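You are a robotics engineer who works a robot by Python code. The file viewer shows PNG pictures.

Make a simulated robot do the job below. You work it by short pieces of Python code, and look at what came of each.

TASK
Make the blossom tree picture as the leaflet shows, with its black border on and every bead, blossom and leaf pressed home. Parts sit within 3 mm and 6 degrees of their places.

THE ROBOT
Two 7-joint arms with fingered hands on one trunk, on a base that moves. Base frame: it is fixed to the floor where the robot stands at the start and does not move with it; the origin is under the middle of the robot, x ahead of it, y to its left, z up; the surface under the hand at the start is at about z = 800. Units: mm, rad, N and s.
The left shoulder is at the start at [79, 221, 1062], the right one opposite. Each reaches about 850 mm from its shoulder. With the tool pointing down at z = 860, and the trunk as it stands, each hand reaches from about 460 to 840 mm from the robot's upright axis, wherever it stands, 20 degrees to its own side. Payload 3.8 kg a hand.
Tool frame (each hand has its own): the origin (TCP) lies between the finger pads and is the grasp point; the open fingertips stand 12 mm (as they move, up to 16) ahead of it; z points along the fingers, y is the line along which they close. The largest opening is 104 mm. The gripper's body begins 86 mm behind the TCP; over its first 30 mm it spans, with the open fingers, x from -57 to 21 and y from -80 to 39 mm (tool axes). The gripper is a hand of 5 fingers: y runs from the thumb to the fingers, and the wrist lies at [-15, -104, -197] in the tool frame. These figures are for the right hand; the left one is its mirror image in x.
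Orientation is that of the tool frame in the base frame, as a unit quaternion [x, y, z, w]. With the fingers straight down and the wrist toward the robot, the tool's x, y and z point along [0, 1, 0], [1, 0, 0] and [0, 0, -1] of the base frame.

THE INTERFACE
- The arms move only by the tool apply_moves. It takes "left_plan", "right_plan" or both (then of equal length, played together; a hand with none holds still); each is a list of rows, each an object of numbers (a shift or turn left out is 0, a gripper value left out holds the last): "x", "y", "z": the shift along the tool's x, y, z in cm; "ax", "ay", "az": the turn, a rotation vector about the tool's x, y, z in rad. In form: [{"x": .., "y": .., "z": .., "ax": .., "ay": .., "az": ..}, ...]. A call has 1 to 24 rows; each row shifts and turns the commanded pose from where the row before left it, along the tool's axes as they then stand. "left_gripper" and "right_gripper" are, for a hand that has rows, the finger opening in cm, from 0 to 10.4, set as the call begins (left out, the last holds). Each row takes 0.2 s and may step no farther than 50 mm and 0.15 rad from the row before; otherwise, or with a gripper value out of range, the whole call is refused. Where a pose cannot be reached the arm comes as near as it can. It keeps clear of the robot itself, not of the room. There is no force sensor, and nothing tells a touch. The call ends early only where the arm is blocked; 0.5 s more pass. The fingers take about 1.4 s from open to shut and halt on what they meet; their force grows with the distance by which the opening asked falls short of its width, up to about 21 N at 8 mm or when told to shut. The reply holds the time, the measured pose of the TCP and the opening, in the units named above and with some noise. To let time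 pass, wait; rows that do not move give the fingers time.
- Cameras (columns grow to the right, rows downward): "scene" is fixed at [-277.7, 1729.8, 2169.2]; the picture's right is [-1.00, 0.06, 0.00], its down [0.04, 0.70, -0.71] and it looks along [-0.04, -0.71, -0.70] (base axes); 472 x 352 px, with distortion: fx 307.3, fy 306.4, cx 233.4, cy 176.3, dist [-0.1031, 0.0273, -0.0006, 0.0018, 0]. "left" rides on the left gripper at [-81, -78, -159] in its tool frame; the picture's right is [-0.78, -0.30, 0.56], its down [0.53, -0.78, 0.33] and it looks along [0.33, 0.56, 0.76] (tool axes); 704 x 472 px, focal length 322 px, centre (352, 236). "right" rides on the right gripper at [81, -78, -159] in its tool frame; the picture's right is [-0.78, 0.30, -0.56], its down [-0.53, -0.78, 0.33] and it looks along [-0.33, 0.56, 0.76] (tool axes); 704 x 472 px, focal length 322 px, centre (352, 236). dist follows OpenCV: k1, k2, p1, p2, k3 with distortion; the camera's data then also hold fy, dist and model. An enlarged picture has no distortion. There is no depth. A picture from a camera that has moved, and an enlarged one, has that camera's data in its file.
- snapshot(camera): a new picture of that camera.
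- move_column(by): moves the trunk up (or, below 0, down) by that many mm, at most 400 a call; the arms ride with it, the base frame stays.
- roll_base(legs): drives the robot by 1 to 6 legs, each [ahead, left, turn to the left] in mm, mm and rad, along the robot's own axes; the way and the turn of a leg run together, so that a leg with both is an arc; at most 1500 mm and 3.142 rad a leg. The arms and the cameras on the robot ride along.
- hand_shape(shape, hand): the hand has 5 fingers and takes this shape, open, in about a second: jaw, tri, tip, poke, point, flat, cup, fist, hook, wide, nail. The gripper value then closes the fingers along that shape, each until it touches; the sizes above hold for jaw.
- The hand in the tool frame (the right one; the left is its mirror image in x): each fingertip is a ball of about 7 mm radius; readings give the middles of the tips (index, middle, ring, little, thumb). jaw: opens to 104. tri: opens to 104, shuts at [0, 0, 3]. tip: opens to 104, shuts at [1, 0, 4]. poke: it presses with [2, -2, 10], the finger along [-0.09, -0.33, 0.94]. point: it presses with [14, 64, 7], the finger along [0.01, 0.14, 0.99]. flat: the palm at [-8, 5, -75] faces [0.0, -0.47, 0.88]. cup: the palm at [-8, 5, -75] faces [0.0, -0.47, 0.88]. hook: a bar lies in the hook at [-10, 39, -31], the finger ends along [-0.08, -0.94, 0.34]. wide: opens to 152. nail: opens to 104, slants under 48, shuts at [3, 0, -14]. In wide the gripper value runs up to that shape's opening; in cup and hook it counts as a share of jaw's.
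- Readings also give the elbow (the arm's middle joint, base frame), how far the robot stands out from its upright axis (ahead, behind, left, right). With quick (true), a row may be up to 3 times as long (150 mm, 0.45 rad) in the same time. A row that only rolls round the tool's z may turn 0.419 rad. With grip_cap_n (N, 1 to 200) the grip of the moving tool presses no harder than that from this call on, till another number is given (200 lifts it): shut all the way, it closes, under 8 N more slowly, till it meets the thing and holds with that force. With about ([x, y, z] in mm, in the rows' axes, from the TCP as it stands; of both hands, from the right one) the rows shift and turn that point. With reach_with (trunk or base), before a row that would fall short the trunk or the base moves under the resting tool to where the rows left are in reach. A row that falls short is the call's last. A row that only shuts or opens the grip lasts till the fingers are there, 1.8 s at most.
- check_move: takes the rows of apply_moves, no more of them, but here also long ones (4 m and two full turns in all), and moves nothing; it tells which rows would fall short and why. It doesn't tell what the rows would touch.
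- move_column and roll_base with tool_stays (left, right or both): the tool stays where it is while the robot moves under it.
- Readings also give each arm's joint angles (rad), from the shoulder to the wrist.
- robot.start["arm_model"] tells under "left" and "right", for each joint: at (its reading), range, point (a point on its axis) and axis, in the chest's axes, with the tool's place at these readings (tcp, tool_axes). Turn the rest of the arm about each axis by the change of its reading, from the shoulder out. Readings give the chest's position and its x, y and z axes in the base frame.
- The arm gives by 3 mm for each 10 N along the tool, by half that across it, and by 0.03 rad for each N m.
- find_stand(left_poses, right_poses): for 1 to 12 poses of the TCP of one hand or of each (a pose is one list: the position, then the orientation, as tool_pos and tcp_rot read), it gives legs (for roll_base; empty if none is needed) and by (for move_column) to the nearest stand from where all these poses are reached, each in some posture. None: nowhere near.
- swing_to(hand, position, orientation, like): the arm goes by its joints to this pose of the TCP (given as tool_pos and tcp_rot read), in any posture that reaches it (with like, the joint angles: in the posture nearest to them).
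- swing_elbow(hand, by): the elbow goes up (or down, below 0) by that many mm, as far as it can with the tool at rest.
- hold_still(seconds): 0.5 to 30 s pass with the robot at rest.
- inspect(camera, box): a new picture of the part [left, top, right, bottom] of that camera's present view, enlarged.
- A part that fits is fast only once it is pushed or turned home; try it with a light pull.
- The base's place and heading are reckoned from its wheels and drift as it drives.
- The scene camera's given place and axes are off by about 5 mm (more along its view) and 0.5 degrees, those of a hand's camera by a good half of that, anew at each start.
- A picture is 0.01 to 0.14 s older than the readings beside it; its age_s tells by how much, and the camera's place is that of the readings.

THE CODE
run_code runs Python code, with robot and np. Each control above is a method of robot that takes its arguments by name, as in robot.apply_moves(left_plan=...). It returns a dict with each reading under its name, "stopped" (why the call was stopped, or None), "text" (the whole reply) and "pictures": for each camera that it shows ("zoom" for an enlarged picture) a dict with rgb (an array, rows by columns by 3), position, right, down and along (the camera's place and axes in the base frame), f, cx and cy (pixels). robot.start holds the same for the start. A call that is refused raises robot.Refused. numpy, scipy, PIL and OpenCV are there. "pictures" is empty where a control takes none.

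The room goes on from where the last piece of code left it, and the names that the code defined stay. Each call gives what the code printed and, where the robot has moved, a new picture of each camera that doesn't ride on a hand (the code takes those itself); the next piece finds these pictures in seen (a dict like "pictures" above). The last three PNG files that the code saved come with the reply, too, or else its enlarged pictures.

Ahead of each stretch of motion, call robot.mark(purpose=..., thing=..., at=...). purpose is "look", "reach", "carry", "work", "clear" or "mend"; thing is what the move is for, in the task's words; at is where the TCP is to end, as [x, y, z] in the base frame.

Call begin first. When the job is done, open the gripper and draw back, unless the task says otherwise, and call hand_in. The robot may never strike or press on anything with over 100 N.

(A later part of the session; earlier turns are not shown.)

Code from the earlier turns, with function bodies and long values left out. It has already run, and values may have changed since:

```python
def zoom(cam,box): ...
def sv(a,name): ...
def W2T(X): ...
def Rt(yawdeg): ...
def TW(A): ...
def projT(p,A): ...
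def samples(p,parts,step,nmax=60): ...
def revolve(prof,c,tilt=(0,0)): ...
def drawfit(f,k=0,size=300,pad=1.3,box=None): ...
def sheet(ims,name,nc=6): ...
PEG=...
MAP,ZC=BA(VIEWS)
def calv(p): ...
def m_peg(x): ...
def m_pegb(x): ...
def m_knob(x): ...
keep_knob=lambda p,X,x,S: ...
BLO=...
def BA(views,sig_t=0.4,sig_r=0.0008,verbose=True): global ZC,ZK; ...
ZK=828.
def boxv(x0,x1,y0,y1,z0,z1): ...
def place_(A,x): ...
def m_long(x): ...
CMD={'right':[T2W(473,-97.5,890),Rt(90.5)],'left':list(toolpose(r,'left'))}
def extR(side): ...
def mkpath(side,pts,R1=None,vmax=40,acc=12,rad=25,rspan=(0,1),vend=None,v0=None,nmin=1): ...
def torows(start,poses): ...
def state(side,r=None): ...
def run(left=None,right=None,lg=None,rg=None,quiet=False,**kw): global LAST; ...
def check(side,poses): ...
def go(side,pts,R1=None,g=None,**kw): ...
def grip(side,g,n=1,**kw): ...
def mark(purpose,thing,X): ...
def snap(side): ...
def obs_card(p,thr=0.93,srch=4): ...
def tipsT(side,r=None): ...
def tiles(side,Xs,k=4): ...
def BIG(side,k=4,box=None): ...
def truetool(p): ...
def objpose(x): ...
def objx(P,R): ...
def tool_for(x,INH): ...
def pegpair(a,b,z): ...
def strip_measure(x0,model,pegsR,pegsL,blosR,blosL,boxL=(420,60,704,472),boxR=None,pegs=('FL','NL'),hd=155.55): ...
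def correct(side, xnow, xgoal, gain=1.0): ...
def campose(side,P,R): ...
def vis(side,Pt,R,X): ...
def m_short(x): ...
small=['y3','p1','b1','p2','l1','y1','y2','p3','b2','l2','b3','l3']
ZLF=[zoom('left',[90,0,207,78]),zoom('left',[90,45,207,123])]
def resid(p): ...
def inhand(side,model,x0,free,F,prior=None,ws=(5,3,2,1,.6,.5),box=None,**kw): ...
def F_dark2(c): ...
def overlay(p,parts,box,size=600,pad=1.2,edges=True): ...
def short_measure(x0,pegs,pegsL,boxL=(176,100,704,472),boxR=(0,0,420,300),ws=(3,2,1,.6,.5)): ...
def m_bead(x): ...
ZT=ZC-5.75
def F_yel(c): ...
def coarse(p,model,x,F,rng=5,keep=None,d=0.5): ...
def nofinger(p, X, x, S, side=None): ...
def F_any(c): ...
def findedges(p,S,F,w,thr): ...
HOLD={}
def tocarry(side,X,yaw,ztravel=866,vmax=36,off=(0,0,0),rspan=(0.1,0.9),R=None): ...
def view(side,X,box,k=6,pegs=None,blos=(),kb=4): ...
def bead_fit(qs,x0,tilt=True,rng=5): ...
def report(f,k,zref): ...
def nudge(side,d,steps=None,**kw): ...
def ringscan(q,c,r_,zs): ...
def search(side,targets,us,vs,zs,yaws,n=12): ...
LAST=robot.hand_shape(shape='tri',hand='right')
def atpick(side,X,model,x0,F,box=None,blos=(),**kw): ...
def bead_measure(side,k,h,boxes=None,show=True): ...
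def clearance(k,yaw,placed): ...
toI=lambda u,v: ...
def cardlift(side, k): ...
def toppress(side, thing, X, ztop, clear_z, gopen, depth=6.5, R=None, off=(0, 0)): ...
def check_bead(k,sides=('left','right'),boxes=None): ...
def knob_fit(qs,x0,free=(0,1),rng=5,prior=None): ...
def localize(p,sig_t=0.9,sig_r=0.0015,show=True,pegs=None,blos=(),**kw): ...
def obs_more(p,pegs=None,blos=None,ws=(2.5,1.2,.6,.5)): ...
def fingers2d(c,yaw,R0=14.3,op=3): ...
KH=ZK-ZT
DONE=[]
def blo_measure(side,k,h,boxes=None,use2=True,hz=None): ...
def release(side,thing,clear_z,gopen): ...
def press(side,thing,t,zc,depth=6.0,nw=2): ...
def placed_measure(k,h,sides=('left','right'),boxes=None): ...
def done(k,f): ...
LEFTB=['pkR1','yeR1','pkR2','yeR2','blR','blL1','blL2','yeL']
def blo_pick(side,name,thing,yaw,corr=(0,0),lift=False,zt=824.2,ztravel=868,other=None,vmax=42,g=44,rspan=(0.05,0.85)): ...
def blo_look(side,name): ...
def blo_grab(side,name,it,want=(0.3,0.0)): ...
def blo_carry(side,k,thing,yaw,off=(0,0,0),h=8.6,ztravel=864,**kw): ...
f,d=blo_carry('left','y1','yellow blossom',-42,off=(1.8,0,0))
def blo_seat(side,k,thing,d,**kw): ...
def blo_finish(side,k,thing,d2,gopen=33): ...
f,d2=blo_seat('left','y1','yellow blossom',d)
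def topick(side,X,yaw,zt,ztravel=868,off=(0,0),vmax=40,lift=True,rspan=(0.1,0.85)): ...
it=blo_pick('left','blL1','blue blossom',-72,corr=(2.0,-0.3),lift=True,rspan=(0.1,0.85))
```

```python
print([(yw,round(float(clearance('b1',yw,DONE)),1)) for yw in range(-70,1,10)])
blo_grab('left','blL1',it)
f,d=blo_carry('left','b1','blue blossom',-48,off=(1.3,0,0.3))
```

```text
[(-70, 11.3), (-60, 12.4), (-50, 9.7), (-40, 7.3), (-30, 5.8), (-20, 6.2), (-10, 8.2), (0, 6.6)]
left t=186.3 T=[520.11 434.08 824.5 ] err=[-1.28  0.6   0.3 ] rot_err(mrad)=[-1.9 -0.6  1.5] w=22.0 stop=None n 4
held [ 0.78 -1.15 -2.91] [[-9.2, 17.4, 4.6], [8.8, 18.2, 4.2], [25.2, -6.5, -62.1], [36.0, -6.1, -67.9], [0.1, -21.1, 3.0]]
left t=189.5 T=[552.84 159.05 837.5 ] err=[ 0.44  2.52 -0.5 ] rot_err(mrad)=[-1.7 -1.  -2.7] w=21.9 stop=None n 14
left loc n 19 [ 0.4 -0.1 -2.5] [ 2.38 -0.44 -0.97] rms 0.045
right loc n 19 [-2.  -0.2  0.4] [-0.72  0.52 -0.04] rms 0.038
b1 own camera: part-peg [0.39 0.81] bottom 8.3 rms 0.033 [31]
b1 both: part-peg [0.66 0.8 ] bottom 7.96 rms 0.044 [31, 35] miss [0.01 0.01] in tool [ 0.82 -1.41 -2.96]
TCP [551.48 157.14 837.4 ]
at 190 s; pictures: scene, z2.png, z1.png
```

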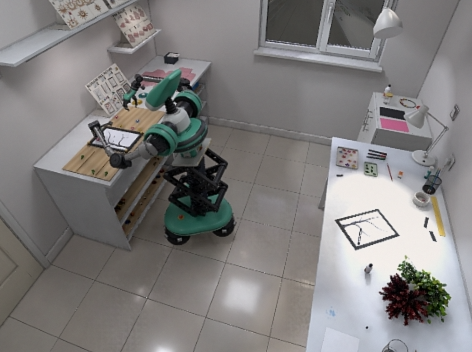

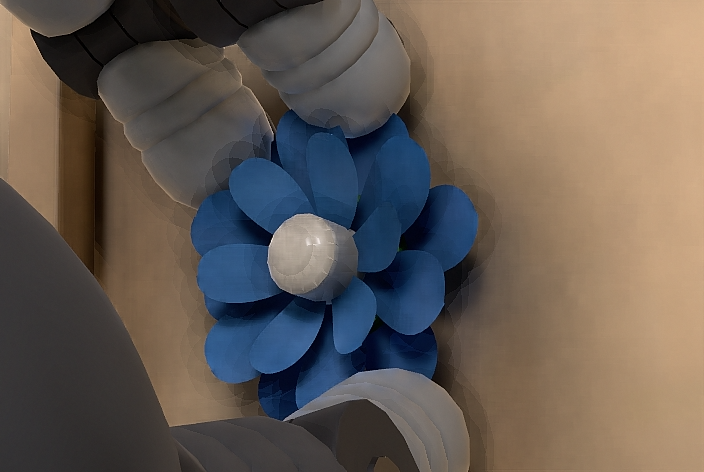

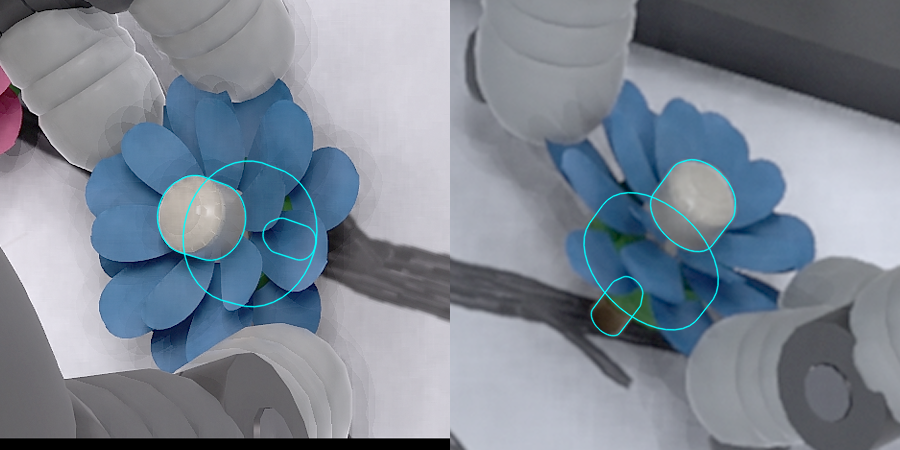

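```python
f,d2=blo_seat('left','b1','blue blossom',d*np.array([1.15,1.15,1]))
blo_finish('left','b1','blue blossom',d2)
```

```text
left t=190.8 T=[551.88 156.61 830.3 ] err=[ 0.02  0.72 -1.34] rot_err(mrad)=[-0.7 -2.7  3.2] w=22.0 stop=None n 4
left loc n 19 [6.4 0.8 5.1] [ 0.67  0.23 -1.93] rms 0.044
right loc n 21 [-1.8 -0.2  0.3] [-0.59  0.77  0.18] rms 0.048
b1 own camera: part-peg [-0.13  0.54] bottom 2.31 rms 0.032 [31]
b1 both: part-peg [0.17 0.53] bottom 1.97 rms 0.053 [31, 35] miss [0.04 0.04] in tool [ 0.84 -1.24 -2.96]
TCP [550.87 156.98 831.41]
left t=192.9 T=[551.66 156.64 850.2 ] err=[-0.21  0.75  0.2 ] rot_err(mrad)=[-0.7 -2.7  5.5] w=30.0 stop=None n 5
left t=196.0 T=[551.65 157.59 843.  ] err=[0.23 1.2  6.1 ] rot_err(mrad)=[ -5.6 -10.2   7.5] w=0.0 stop=None n 8
[[-9.7, 0.0, 2.9], [9.9, -0.6, 1.3], [24.9, -4.6, -65.4], [37.1, -4.9, -69.8], [-0.4, 1.1, 0.2]]
at 196 s; pictures: scene, z1.png
```

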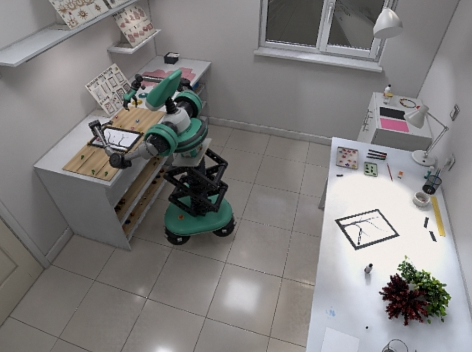

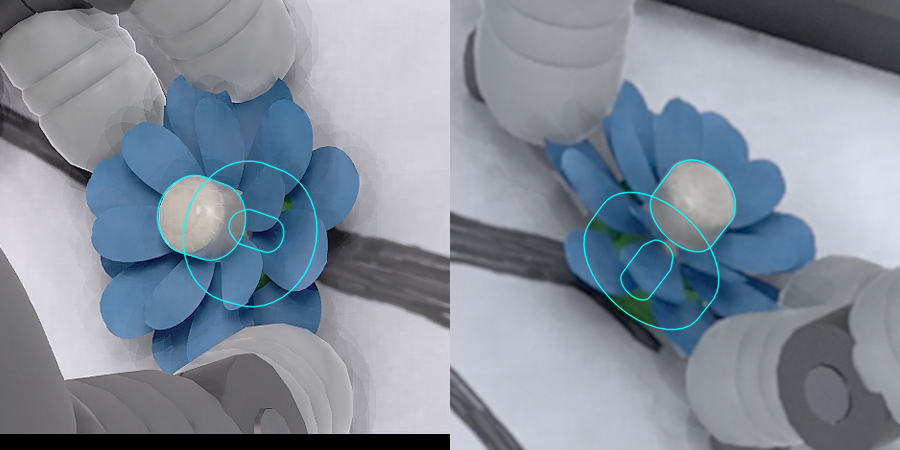

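```python
it=blo_pick('left','blL2','blue blossom',5,corr=(0.3,-0.3),lift=True,rspan=(0.1,0.8),vmax=34)
```

```text
left t=198.9 T=[424.33 253.67 824.4 ] err=[0.27 1.5  0.2 ] rot_err(mrad)=[0.  0.  0.5] w=44.7 stop=None n 13
left loc n 17 [ 1.6 -1.  -1. ] [ 0.63  0.69 -1.48] rms 0.041
TCP [423.83 252.65 824.83] over tray 12.75 knob [423.99 251.93] in tool [-0.73  0.1  -1.82] [[-9.3, 29.4, 3.6], [8.9, 28.9, 4.0], [25.2, -6.2, -56.5], [35.6, -7.5, -62.3], [-0.1, -30.2, 2.8]]
at 199 s; pictures: scene, z1.png
```

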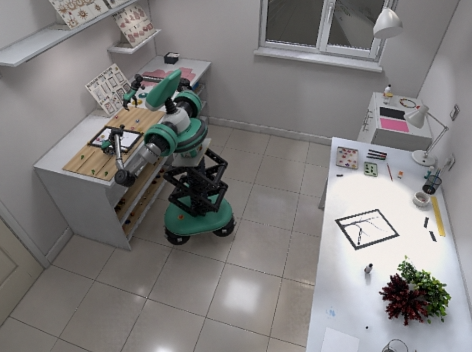

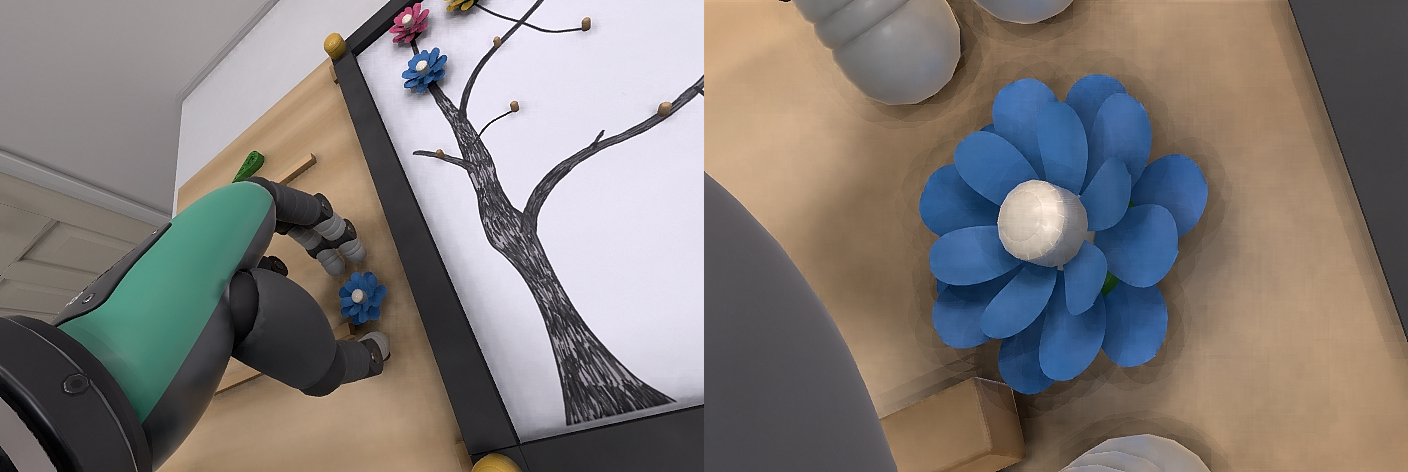

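```python
blo_grab('left','blL2',it)
f,d=blo_carry('left','b3','blue blossom',-42,off=(0.3,-0.3,0.3))
```

```text
left t=200.2 T=[425.02 254.43 822.2 ] err=[ 0.96  2.27 -0.62] rot_err(mrad)=[0.  0.  0.5] w=25.3 stop=None n 4
held [-0.44 -0.56 -3.2 ] [[-9.6, 17.4, 4.2], [8.8, 18.5, 4.9], [25.6, -7.5, -60.0], [35.9, -7.1, -66.1], [-0.2, -21.4, 2.6]]
left t=203.2 T=[441.92  86.8  836.7 ] err=[-0.85  1.53 -1.  ] rot_err(mrad)=[-3.9  2.2  1.3] w=24.2 stop=None n 13
left loc n 8 [ 2.1 -0.1 -0.6] [ 0.68 -1.44 -1.13] rms 0.03
right loc n 15 [-2.3 -0.2  0. ] [-0.58  0.5   0.13] rms 0.065
b3 own camera: part-peg [-1.46 -0.47] bottom 7.99 rms 0.026 [31]
b3 both: part-peg [-1.13 -0.44] bottom 7.54 rms 0.038 [31, 37] miss [0.01 0.01] in tool [-1.08 -0.97 -3.16]
TCP [441.64  85.3  836.79]
at 203 s; pictures: scene, z2.png, z1.png
```

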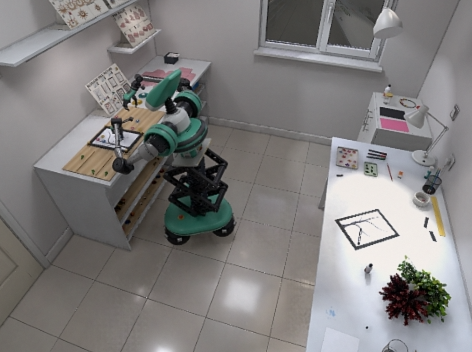

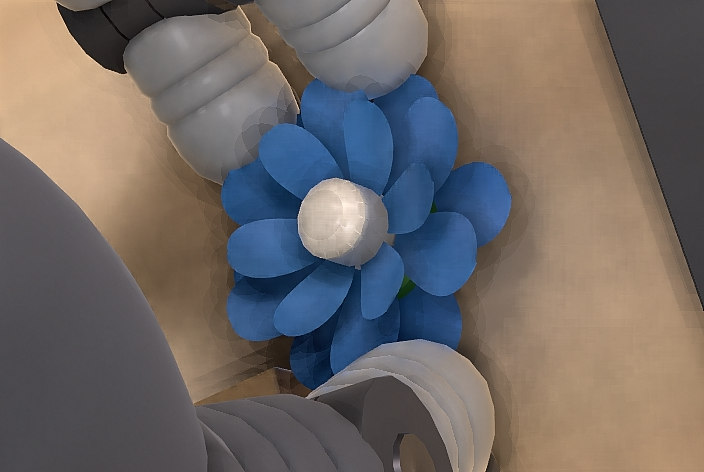

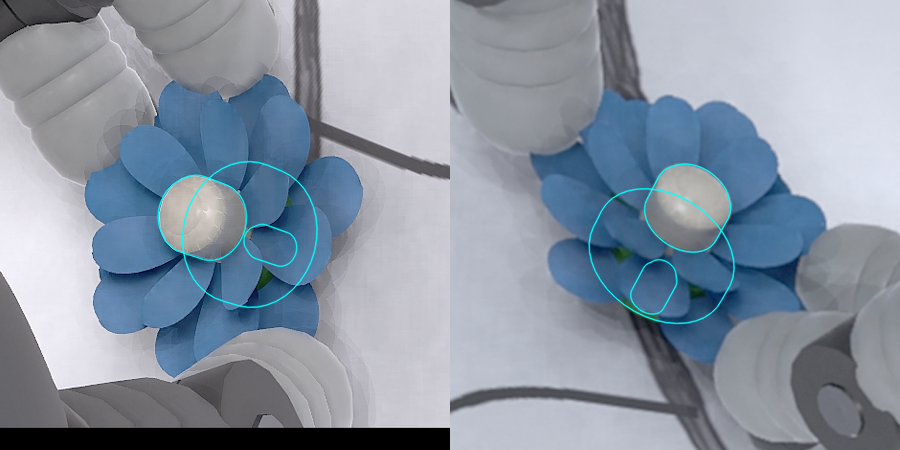

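```python
def blo_seat(side,k,thing,d,gain=0.85,**kw):
    dz=-(d[2]-1.6);st=[dz*0.15,dz*0.4,dz*0.7,dz]
    if np.linalg.norm(d[:2])>1.0: st=[-max(0,d[2]-7.3)*0.5]+st
    nudge(side,[-gain*d[0],-gain*d[1],0],steps=st)
    return blo_measure(side,k,1.6,**kw)
f,d2=blo_seat('left','b3','blue blossom',d)
blo_finish('left','b3','blue blossom',d2)
```

```text
left t=204.7 T=[442.71  86.02 832.7 ] err=[-1.01  0.36  0.94] rot_err(mrad)=[-3.9  2.2  1.3] w=21.1 stop=None n 5
left loc n 8 [1.2 0.2 0. ] [ 1.38 -0.52 -2.14] rms 0.027
right loc n 14 [-2.5 -0.3  0. ] [-0.53  0.46  0.15] rms 0.065
b3 own camera: part-peg [-0.69  0.07] bottom 3.27 rms 0.026 [31]
b3 both: part-peg [0.1  0.12] bottom 2.16 rms 0.035 [31, 36] miss [0.01 0.01] in tool [-1.03 -0.74 -2.49]
TCP [442.66  85.98 832.07]
left t=206.9 T=[444.07  86.7  849.6 ] err=[ 0.34  1.04 -0.4 ] rot_err(mrad)=[-3.9  2.2  1.3] w=31.3 stop=None n 5
left t=210.3 T=[442.34  85.89 843.3 ] err=[-0.52  0.67  6.4 ] rot_err(mrad)=[-6.1 -8.9  3.2] w=0.0 stop=None n 8
[[-7.9, 1.2, 4.2], [11.3, -0.6, 1.8], [25.1, -5.4, -65.1], [36.4, -5.3, -70.0], [-0.5, -1.4, 1.1]]
at 210 s; pictures: scene, z1.png
```

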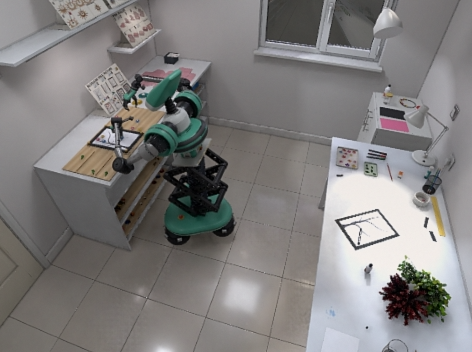

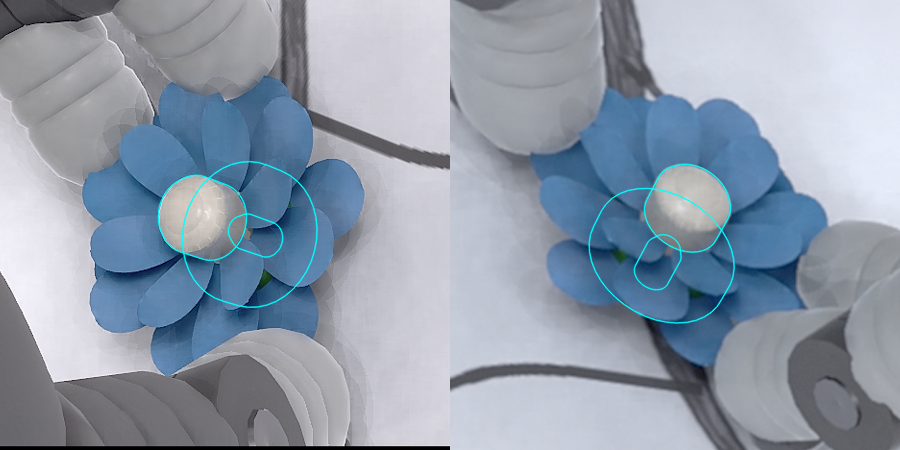

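```python
order=['p2','y2','p3','b2','y3'];pl_=list(DONE)
for k in order:
    print(k,[(yw,round(float(clearance(k,yw,pl_)))) for yw in range(-20,81,10)]);pl_.append(k)
search('left',[[*PEG[k][:2],840] for k in order],(480,510,540),(340,380,420),(900,940),(-50,-60,-70,-80,-90),n=10)
sv(np.zeros((8,8,3),np.uint8),'z1.png')
```

```text
p2 [(-20, 9), (-10, 13), (0, 9), (10, 5), (20, 2), (30, -1), (40, -3), (50, -5), (60, -6), (70, -6), (80, -6)]
y2 [(-20, 7), (-10, 8), (0, 8), (10, 7), (20, 5), (30, 2), (40, -1), (50, -3), (60, -3), (70, -1), (80, -1)]
p3 [(-20, 11), (-10, 12), (0, 9), (10, 6), (20, 4), (30, 4), (40, 5), (50, 6), (60, 4), (70, 3), (80, 1)]
b2 [(-20, 7), (-10, 7), (0, 9), (10, 7), (20, 7), (30, 7), (40, 8), (50, 6), (60, 4), (70, 2), (80, 1)]
y3 [(-20, 10), (-10, 14), (0, 17), (10, 21), (20, 17), (30, 14), (40, 11), (50, 8), (60, 5), (70, 4), (80, 3)]
(480, 340, 940, -70, array([70., 61., 72., 73., 60.]), array([353., 409., 446., 486., 444.])) [ 377.  386. 1100.]
(540, 340, 940, -80, array([100.,  75.,  76.,  69.,  53.]), array([349., 399., 436., 473., 449.])) [ 447.  403. 1100.]
(510, 340, 940, -80, array([71., 51., 57., 53., 68.]), array([353., 407., 444., 483., 451.])) [ 417.  403. 1100.]
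(540, 380, 940, -90, array([82., 55., 59., 50., 61.]), array([386., 438., 476., 514., 495.])) [ 459.  458. 1100.]
(510, 380, 940, -80, array([86., 67., 75., 71., 50.]), array([380., 436., 475., 514., 484.])) [ 417.  443. 1100.]
(480, 380, 940, -80, array([61., 49., 59., 56., 64.]), array([387., 446., 484., 525., 488.])) [ 387.  443. 1100.]
(510, 420, 940, -90, array([65., 51., 56., 47., 62.]), array([419., 476., 516., 555., 530.])) [ 429.  498. 1100.]
(540, 420, 940, -90, array([90., 69., 73., 63., 47.]), array([416., 470., 509., 547., 529.])) [ 459.  498. 1100.]
(540, 340, 900, -90, array([79., 52., 57., 47., 52.]), array([330., 383., 422., 461., 440.])) [ 459.  418. 1060.]
(510, 340, 940, -70, array([96., 83., 90., 87., 47.]), array([344., 398., 435., 474., 439.])) [ 407.  386. 1100.]
at 210 s; pictures: z1.png
```

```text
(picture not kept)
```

```python
c=W2T(CMD['left'][0])
pl=mkpath('left',[[c[0],c[1],885],[535,345,935]],Rt(-78),vmax=36,acc=9,v0=12,rad=30,rspan=(0.12,1))
print(check('left',pl)[0],len(pl))
it=blo_pick('right','yeR2','yellow blossom',14,corr=(0.2,0.3),ztravel=880,other=dict(left=pl,lg=36),vmax=22,g=41,rspan=(0,0.75))
```

```text
every row is in reach 13
left t=213.3 T=[534.66 347.61 934.5 ] err=[-0.34  2.61 -0.5 ] rot_err(mrad)=[-4.4  0.9 -1.9] w=35.9 stop=None n 13
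right t=213.3 T=[374.63 -48.58 824.9 ] err=[0.97 0.77 0.7 ] rot_err(mrad)=[0.  0.  2.3] w=40.9 stop=None n 13
right loc n 12 [0.3 1.7 0.6] [0.55 0.76 1.09] rms 0.068
TCP [373.5  -49.29 825.22] over tray 13.13 knob [373.79 -49.61] in tool [-0.38  0.2  -1.44] [[9.2, 26.7, 4.2], [-9.4, 27.9, 3.7], [-25.4, -6.8, -55.5], [-36.1, -8.5, -62.1], [0.3, -27.9, 3.0]]
at 213 s; pictures: scene, z1.png
```

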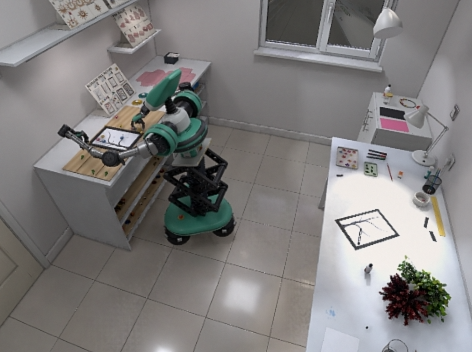

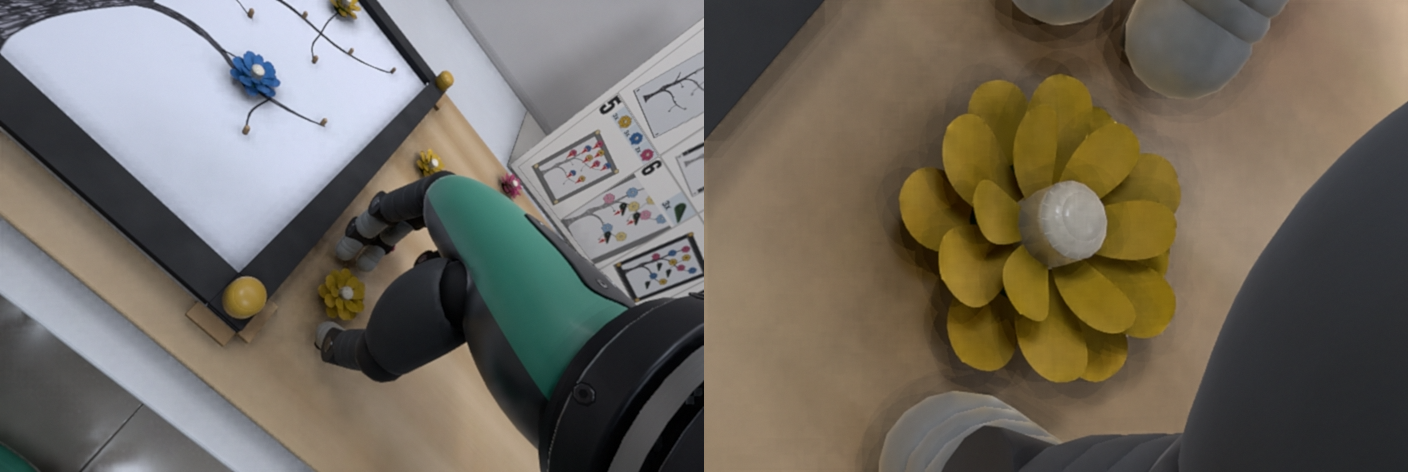

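```python
ZLF.append(zoom('right',[587,215,704,293]));ZLF.append(zoom('right',[555,165,672,243]))
def blo_grab(side,name,it,want=(0.0,0.0)):
    Pc,Rc=CMD[side];d=np.array([it[0]-want[0],it[1]-want[1],0]);d=d*0.7 if np.linalg.norm(d)>1.2 else d*0
    d[2]=np.clip(it[2]+3.2,0,1.8) if it[2]>-2.6 else 0
    run(**{side:[(Pc+Rc@d,Rc)]*4,side[0]+'g':10},grip_cap_n=5)
    B=BIG(side,4);localize(B,pegs=[j for j in small if j not in DONE],blos=LEFTB+['@'+j for j in DONE],show=False)
    z=tiles(side,[[*BLO[name][:2],ZT+8]],6)[0];z['dv']=B['dv'];qz=calv(z);Pt,Rt_=truetool(z)
    f=knob_fit([qz],[*BLO[name][:2],ZK]);h=Rt_.T@(TW(f['x'][:3])-Pt);print('held',h.round(2),LAST[side+'_fingertips'])
    HOLD[side]=h+np.array([0,-0.1,-0.2]);sv(qz['rgb'],'z2.png')
    assert 20<LAST[side+'_width']<29
BOX={'left':(330,0,704,260),'right':(0,0,480,472)}
blo_grab('right','yeR2',it)
f,d=blo_carry('right','y2','yellow blossom',6,off=(1.0,0,0))
```

```text
right t=214.6 T=[372.36 -49.68 823.  ] err=[-1.29 -0.32  0.56] rot_err(mrad)=[0. 0. 1.] w=24.3 stop=None n 4
held [-0.74 -0.57 -3.22] [[9.2, 16.9, 4.2], [-8.0, 18.8, 3.5], [-25.5, -6.7, -59.6], [-35.9, -6.7, -65.4], [0.1, -21.4, 3.9]]
right t=217.7 T=[537.82 113.9  840.2 ] err=[-1.04 -1.01  2.62] rot_err(mrad)=[-1.1 -1.7 -1.3] w=21.9 stop=None n 13
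right loc n 9 [ 0.8  0.6 -0.8] [0.58 2.03 0.78] rms 0.044
left loc n 18 [-0.4 -1.  -0.3] [ 1.64 -2.18  1.1 ] rms 0.046
y2 own camera: part-peg [-1.22 -1.38] bottom 10.52 rms 0.033 [33]
y2 both: part-peg [-0.76 -1.77] bottom 9.73 rms 0.042 [33, 37] miss [0.01 0.01] in tool [-1.25  0.01 -2.64]
TCP [536.38 113.58 839.5 ]
at 218 s; pictures: scene, z2.png, z1.png
```

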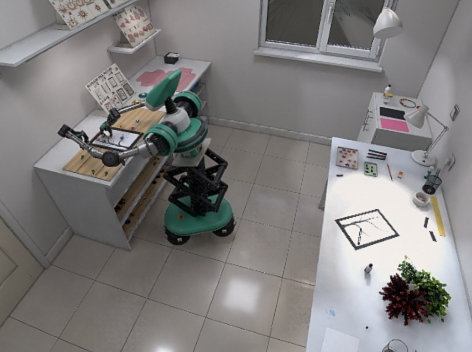

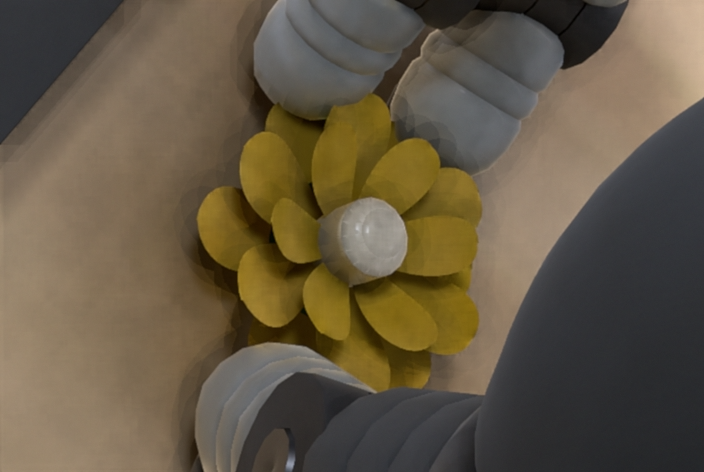

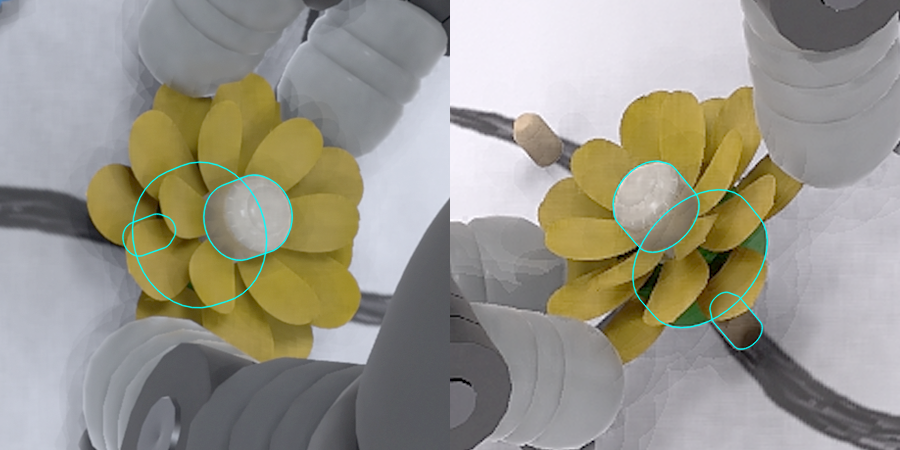

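```python
def blo_align(side,k,d,f=None,gain=0.85,**kw):
    dz=min(0,7.5-d[2])
    nudge(side,[-gain*d[0],-gain*d[1],0],steps=[dz*0.5,dz] if dz<-1 else [dz])
    return blo_measure(side,k,7.5,**kw)
HOLD['right']=np.array([-1.2,0,-2.8])
f,d=blo_align('right','y2',d)
```

```text
right t=218.4 T=[539.19 115.43 835.9 ] err=[-0.31 -0.98  0.55] rot_err(mrad)=[ 1.7 -1.1 -1.3] w=21.9 stop=None n 2
right loc n 9 [-0.4  1.7  0. ] [ 0.98  1.41 -0.77] rms 0.042
left loc n 18 [-0.6 -0.7 -0.2] [ 1.52 -2.11  1.08] rms 0.045
y2 own camera: part-peg [0.71 0.24] bottom 7.45 rms 0.042 [33]
y2 both: part-peg [0.81 0.15] bottom 7.28 rms 0.059 [33, 36] miss [0. 0.] in tool [-1.22  0.02 -2.63]
TCP [537.95 115.47 837.06]
at 218 s; pictures: scene, z1.png
```

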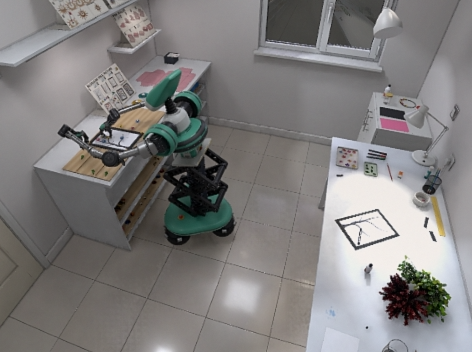

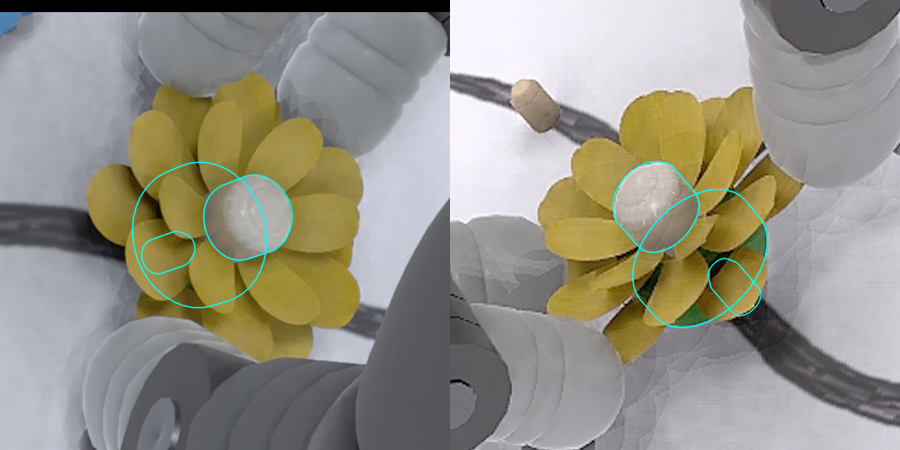

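```python
f,d2=blo_seat('right','y2','yellow blossom',d,gain=0.7)
blo_finish('right','y2','yellow blossom',d2)
```

```text
right t=219.5 T=[539.38 116.13 830.5 ] err=[ 0.44 -0.17  0.83] rot_err(mrad)=[ 1.7 -1.1 -1.3] w=22.0 stop=None n 4
right loc n 9 [0.2 1.1 0.7] [0.41 1.13 0.14] rms 0.044
left loc n 17 [-0.4 -1.2 -0.1] [ 1.69 -2.21  1.04] rms 0.042
y2 own camera: part-peg [-0.11  0.25] bottom 1.67 rms 0.04 [33]
y2 both: part-peg [-0.03  0.16] bottom 1.42 rms 0.042 [33, 36] miss [0.06 0.06] in tool [-1.28  0.01 -2.54]
TCP [537.1  115.53 831.28]
right t=221.7 T=[538.02 115.77 850.8 ] err=[-0.92 -0.53  0.8 ] rot_err(mrad)=[ 0.6 -2.8 -1.3] w=30.5 stop=None n 5
right t=223.8 T=[539.69 116.77 842.6 ] err=[0.1  1.76 5.7 ] rot_err(mrad)=[ 4.  -4.9 -1.3] w=0.0 stop=None n 8
[[10.5, -2.0, 2.0], [-10.9, -2.1, 1.1], [-24.6, -6.9, -59.2], [-36.5, -7.9, -66.3], [0.0, 3.2, -1.5]]
at 224 s; pictures: scene, z1.png
```

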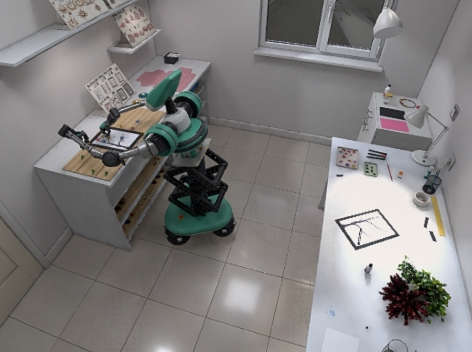

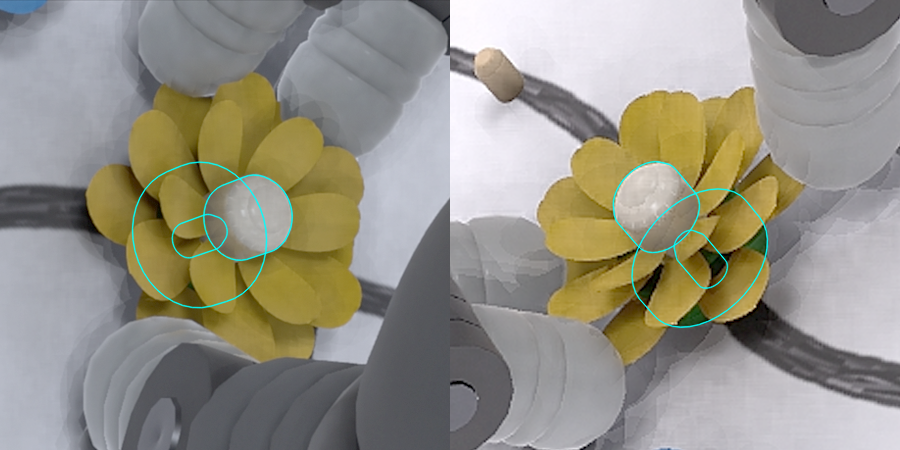

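```python
import inspect as _i, types
names=[k for k,v in globals().items() if isinstance(v,types.FunctionType)]
print(names)
print(BLO); print(LEFTB); print(DONE)
from PIL import Image
Image.fromarray(robot.snapshot(camera='left')['pictures']['left']['rgb']).save('/tmp/a.png')
```

```text
['save', 'zoom', 'proj', 'ray', 'onz', 'big', 'ortho', 'grid', 'sv', 'tri', 'o2w', 'zoom_at', 'upright', 'least_squares', 'fk', 'Rdown', 'ik', 'uv_', 'T2W', 'W2T', 'orthoT', 'camR', 'toolpose', 'rel', 'chest', 'Rt', 'quat', 'both', 'cal', 'gray', 'match', 'obs_card', 'map_coordinates', 'gaussian_filter1d', 'F_dark', 'F_peg', 'F_yel', 'F_knob', 'F_leaf', 'TW', 'projT', 'samples', 'findedges', 'fit', 'revolve', 'm_peg', 'drawfit', 'sheet', 'BA', 'calv', 'm_pegb', 'm_knob', 'keep_knob', 'obs_more', 'boxv', 'place_', 'm_long', 'extR', 'mkpath', 'torows', 'state', 'run', 'check', 'go', 'grip', 'mark', 'snap', 'tipsT', 'tiles', 'localize', 'BIG', 'truetool', 'objpose', 'objx', 'tool_for', 'pegpair', 'strip_measure', 'correct', 'inhand', 'campose', 'vis', 'm_short', 'resid', 'F_dark2', 'overlay', 'short_measure', 'm_bead', 'topick', 'coarse', 'nofinger', 'F_any', 'tocarry', 'view', 'bead_fit', 'report', 'nudge', 'ringscan', 'search', 'atpick', 'bead_measure', 'fingers2d', 'clearance', 'toI', 'cardlift', 'toppress', 'check_bead', 'knob_fit', 'blo_measure', 'release', 'press', 'placed_measure', 'done', 'blo_pick', 'blo_look', 'blo_grab', 'blo_carry', 'blo_seat', 'blo_finish', 'blo_align']
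{'pkR1': [np.float64(639.0709379617017), np.float64(-149.09043086736105), np.float64(826.6538933673017)], 'yeR1': [np.float64(537.6203383571084), np.float64(-51.111225547886626), np.float64(826.6538933673017)], 'pkR2': [np.float64(433.2227309930628), np.float64(-48.10428916014946), np.float64(826.6538933673017)], 'yeR2': [np.float64(373.7450958282836), np.float64(-49.58226712752076), np.float64(826.6538933673017)], 'blR': [np.float64(444.0182472453974), np.float64(-143.38278662405762), np.float64(826.6538933673017)], 'pkL': [np.float64(644.7324523852324), np.float64(286.90109325047325), np.float64(826.6538933673017)], 'blL1': [np.float64(519.4858834990096), np.float64(433.4914754859799), np.float64(826.6538933673017)], 'blL2': [np.float64(424.0565314579447), np.float64(252.4943755618475), np.float64(826.6538933673017)], 'yeL': [np.float64(333.665018761263), np.float64(274.5936570561365), np.float64(826.6538933673017)], '@p1': [np.float64(604.4023444671344), np.float64(149.84452729541422), np.float64(832.6538933673017)], '@y1': [np.float64(592.2266815315602), np.float64(108.92313945366769), np.float64(832.6538933673017)], '@b1': [np.float64(550.4839941697046), np.float64(157.9328378118071), np.float64(832.6538933673017)], '@b3': [np.float64(441.33039782956376), np.float64(85.59921486061145), np.float64(832.6538933673017)], '@y2': [np.float64(537.2733346700971), np.float64(114.09955118053315), np.float64(832.6538933673017)]}
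['pkR1', 'yeR1', 'pkR2', 'blR']
['p1', 'y1', 'b1', 'b3', 'y2']
at 224 s; pictures: a.png
```

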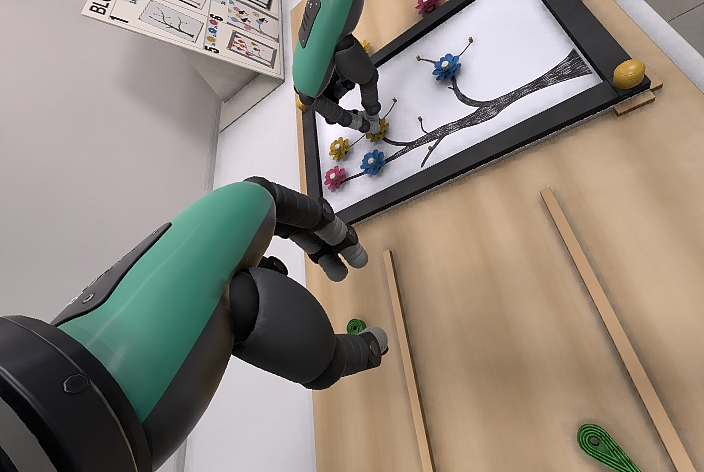

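```python
for k,pl in (('p2',DONE),('y3',DONE+['p2']),('p3',DONE+['p2','y3']),('b2',DONE+['p2','y3','p3'])):
    print(k,[(y,round(clearance(k,y,pl),1)) for y in range(-20,91,10)])
sv(robot.snapshot(camera='right')['pictures']['right']['rgb'],'a.png')
```

```text
p2 [(-20, np.float64(8.7)), (-10, np.float64(12.5)), (0, np.float64(8.6)), (10, np.float64(4.9)), (20, np.float64(1.6)), (30, np.float64(-1.2)), (40, np.float64(-3.5)), (50, np.float64(-5.1)), (60, np.float64(-6.0)), (70, np.float64(-6.2)), (80, np.float64(-5.7)), (90, np.float64(-4.4))]
y3 [(-20, np.float64(10.4)), (-10, np.float64(13.7)), (0, np.float64(17.3)), (10, np.float64(21.3)), (20, np.float64(17.5)), (30, np.float64(13.8)), (40, np.float64(10.6)), (50, np.float64(7.7)), (60, np.float64(5.4)), (70, np.float64(3.7)), (80, np.float64(2.7)), (90, np.float64(2.3))]
p3 [(-20, np.float64(11.0)), (-10, np.float64(12.0)), (0, np.float64(8.9)), (10, np.float64(6.4)), (20, np.float64(4.2)), (30, np.float64(3.6)), (40, np.float64(5.0)), (50, np.float64(5.6)), (60, np.float64(3.8)), (70, np.float64(3.0)), (80, np.float64(0.5)), (90, np.float64(-1.5))]
b2 [(-20, np.float64(6.8)), (-10, np.float64(7.3)), (0, np.float64(8.5)), (10, np.float64(7.3)), (20, np.float64(6.8)), (30, np.float64(7.0)), (40, np.float64(7.9)), (50, np.float64(6.2)), (60, np.float64(3.9)), (70, np.float64(2.2)), (80, np.float64(1.2)), (90, np.float64(0.8))]
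at 224 s; pictures: a.png
```

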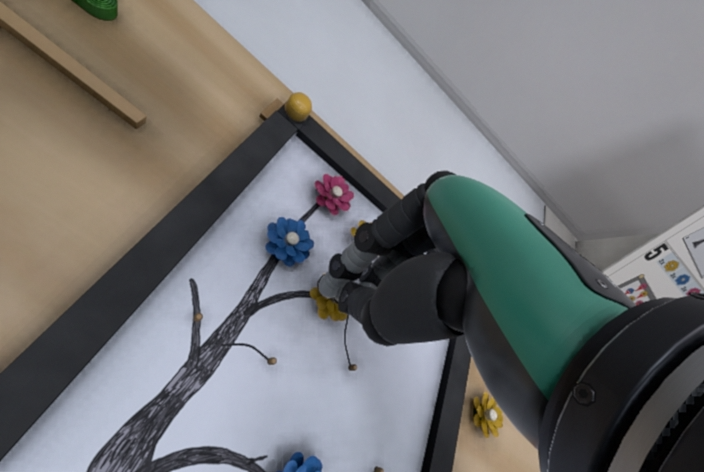

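```python
sv(np.zeros((8,8,3),np.uint8),'a.png')
```

```text
at 224 s; pictures: a.png
```

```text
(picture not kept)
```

```python
sv(np.zeros((8,8,3),np.uint8),'a.png')
```

```text
at 224 s; pictures: a.png
```

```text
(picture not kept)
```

```python
thing='pink blossom'
it=blo_pick('right','pkR2',thing,8,corr=(1.2,0.6),lift=True)
```

```text
right t=226.3 T=[433.33 -46.14 824.7 ] err=[-0.8   1.41  0.5 ] rot_err(mrad)=[ 2.8  0.7 -2.1] w=43.0 stop=None n 11
right loc n 10 [-0.5 -0.2 -0.7] [ 1.01  0.53 -0.35] rms 0.145
TCP [432.28 -48.31 824.38] over tray 12.3 knob [432.69 -48.43] in tool [-0.18  0.39 -2.27] [[8.9, 29.3, 4.2], [-8.8, 28.8, 4.1], [-24.8, -6.7, -55.7], [-36.1, -8.0, -62.3], [-0.4, -29.7, 3.2]]
at 226 s; pictures: scene, z1.png
```

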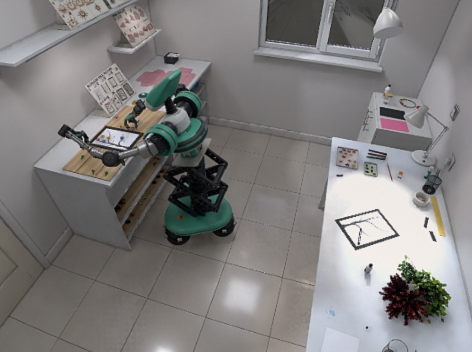

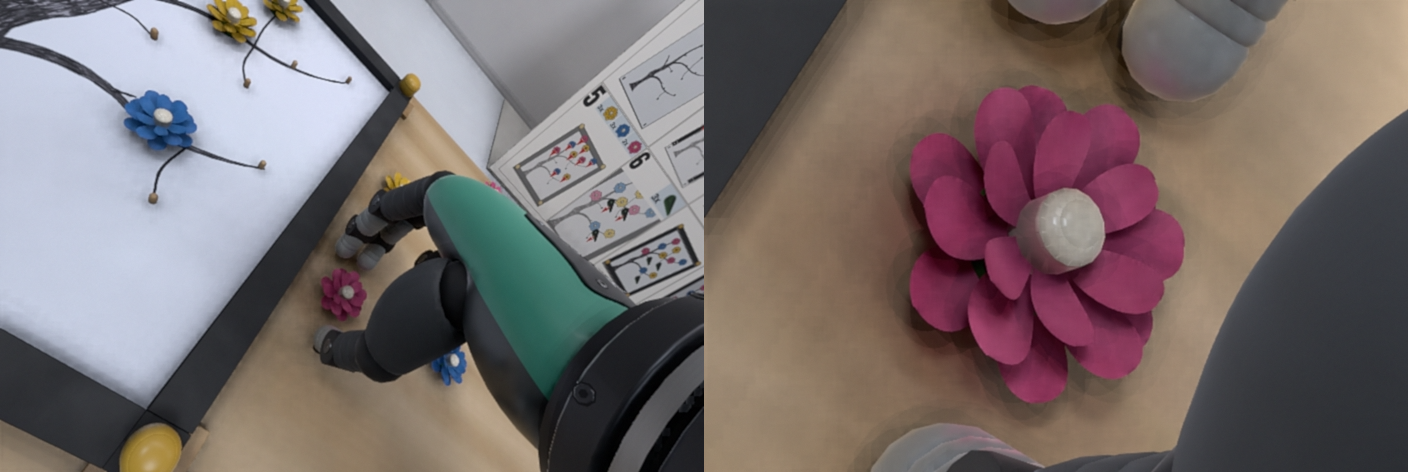

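```python
blo_grab('right','pkR2',it)
f,d=blo_carry('right','p2',thing,2,off=(1.0,0.5,0));print(d)
```

```text
right t=228.1 T=[432.95 -46.27 824.2 ] err=[-1.18  1.28  0.93] rot_err(mrad)=[ 2.8  0.7 -2.1] w=24.5 stop=None n 4
held [-0.32  0.23 -3.41] [[9.1, 17.7, 4.3], [-7.8, 19.7, 3.8], [-25.2, -6.9, -63.1], [-36.3, -7.1, -67.5], [0.3, -20.7, 3.1]]
right t=231.0 T=[486.78 174.91 836.8 ] err=[ 0.23 -0.14 -0.59] rot_err(mrad)=[ 1.6 -1.1  2.9] w=24.5 stop=None n 13
right loc n 6 [-1.2  0.6  0.4] [ 0.69  1.79 -0.73] rms 0.024
left loc n 10 [-0.4  0.4  1. ] [ 2.12 -2.4  -0.21] rms 0.042
p2 own camera: part-peg [-0.27 -1.16] bottom 10.15 rms 0.031 [32]
p2 both: part-peg [ 0.07 -1.48] bottom 9.41 rms 0.047 [32, 34] miss [0.08 0.08] in tool [-0.54  0.56 -2.87]
TCP [485.18 173.29 838.95]
[ 0.07277226 -1.47629662  9.41140171]
at 231 s; pictures: scene, z2.png, z1.png
```

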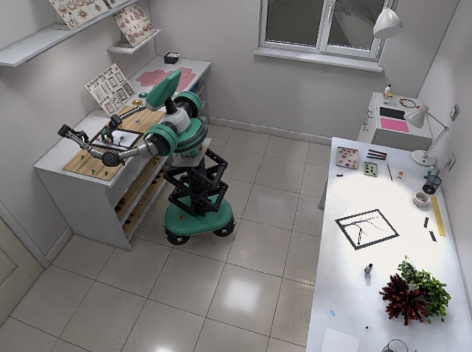

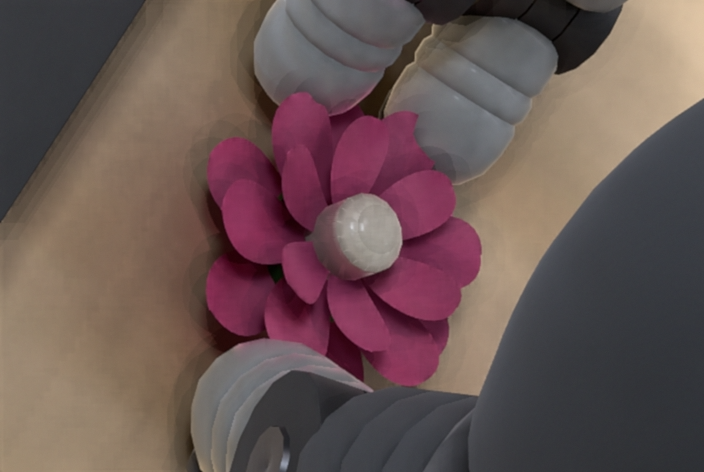

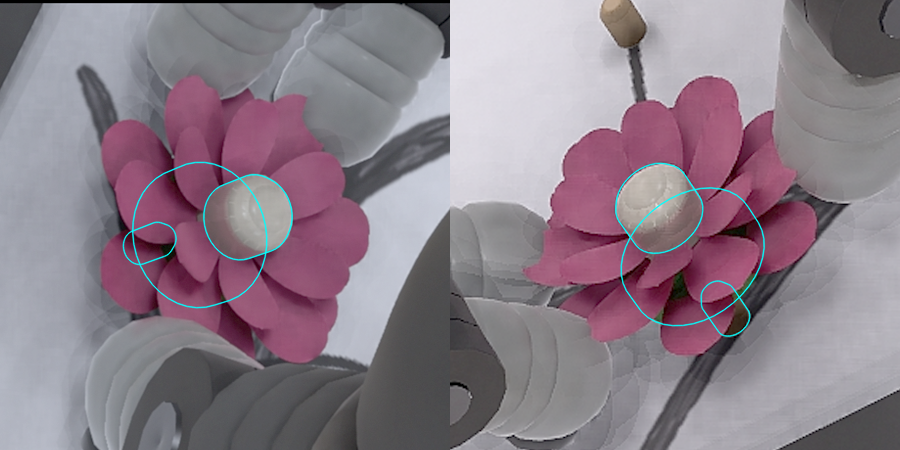

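```python
f,d=blo_align('right','p2',d);print(d)
```

```text
right t=231.9 T=[486.   176.54 835.  ] err=[-0.48  0.24 -0.48] rot_err(mrad)=[ 1.6 -1.1  2.9] w=23.1 stop=None n 2
right loc n 7 [-1.2  0.5  0.1] [0.85 1.81 1.06] rms 0.033
left loc n 8 [-0.4  0.5  1. ] [ 2.08 -2.36 -0.08] rms 0.047
p2 own camera: part-peg [-1.59  1.26] bottom 7.57 rms 0.029 [32]
p2 both: part-peg [-1.11  0.82] bottom 6.7 rms 0.038 [32, 34] miss [0. 0.] in tool [-0.55  0.44 -2.74]
TCP [484.11 175.59 836.36]
[-1.11169971  0.815129    6.69873947]
at 232 s; pictures: scene, z1.png
```

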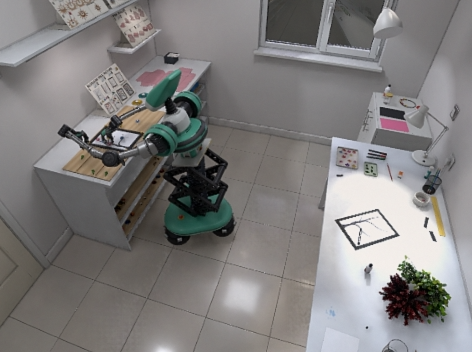

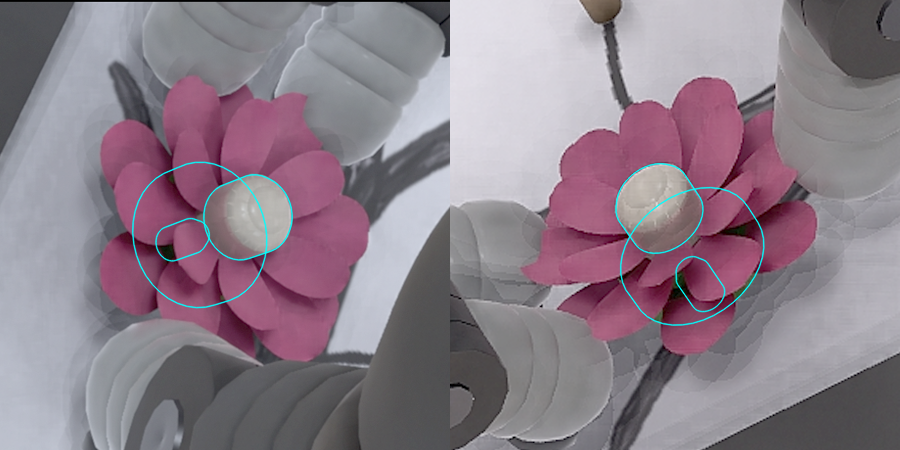

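```python
f,d2=blo_seat('right','p2',thing,d,gain=0.7);print(d2)
```

```text
right t=233.4 T=[485.56 175.97 830.5 ] err=[-1.7   0.23  0.12] rot_err(mrad)=[ 1.6 -1.1  2.9] w=22.9 stop=None n 5
right loc n 6 [-0.1 -0.1  0.1] [1.67 1.92 0.95] rms 0.035
left loc n 10 [-0.3  0.7  0.9] [ 2.05 -2.23 -0.05] rms 0.304
p2 own camera: part-peg [-0.55  0.03] bottom 2.56 rms 0.031 [31]
p2 both: part-peg [-0.18 -0.32] bottom 1.84 rms 0.038 [31, 34] miss [0.03 0.03] in tool [-0.42  0.42 -2.88]
TCP [485.06 174.32 831.36]
[-0.17783572 -0.32233384  1.83536557]
at 233 s; pictures: scene, z1.png
```

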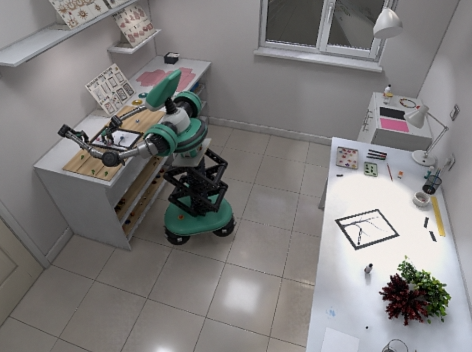

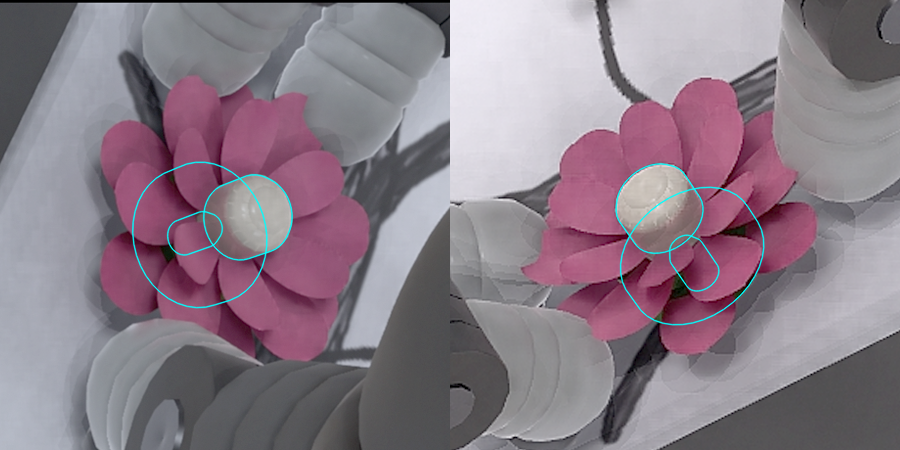

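```python
blo_finish('right','p2',thing,d2)
try: placed_measure('p2',0,sides=('left','right'))
except Exception as e: print(e)
thing='yellow blossom'
it=blo_pick('right','yeR1',thing,10,corr=(1.5,0.6),lift=True)
```

```text
right t=235.7 T=[486.72 177.22 851.8 ] err=[-0.54  1.48  1.8 ] rot_err(mrad)=[ 0.5 -2.8  2.9] w=31.5 stop=None n 5
right t=238.6 T=[488.94 176.29 842.1 ] err=[0.87 0.53 5.2 ] rot_err(mrad)=[ 2.7 -6.7  2.9] w=0.0 stop=None n 8
[[11.3, 0.5, 2.8], [-9.2, 1.9, 3.1], [-25.0, -5.6, -65.6], [-36.8, -6.1, -69.4], [1.0, 0.7, 0.7]]
left loc n 11 [-1.1  0.5 -0.7] [ 1.74 -2.93 -0.9 ] rms 0.05
right loc n 7 [-0.7 -0.1  0.4] [ 0.7   1.02 -1.73] rms 0.029
'NoneType' object is not subscriptable
right t=241.3 T=[538.13 -49.18 824.4 ] err=[-0.69  1.38  0.2 ] rot_err(mrad)=[ 1.   1.7 -1.5] w=43.8 stop=None n 12
right loc n 6 [-0.7 -0.4  0.9] [ 0.45  0.99 -1.13] rms 0.026
TCP [536.55 -50.59 825.08] over tray 12.99 knob [537.03 -51.09] in tool [-0.57  0.38 -1.58] [[8.3, 29.8, 4.0], [-8.7, 29.2, 3.9], [-24.4, -7.2, -56.2], [-35.7, -8.2, -62.4], [-0.3, -30.0, 2.6]]
at 241 s; pictures: scene, z1.png
```

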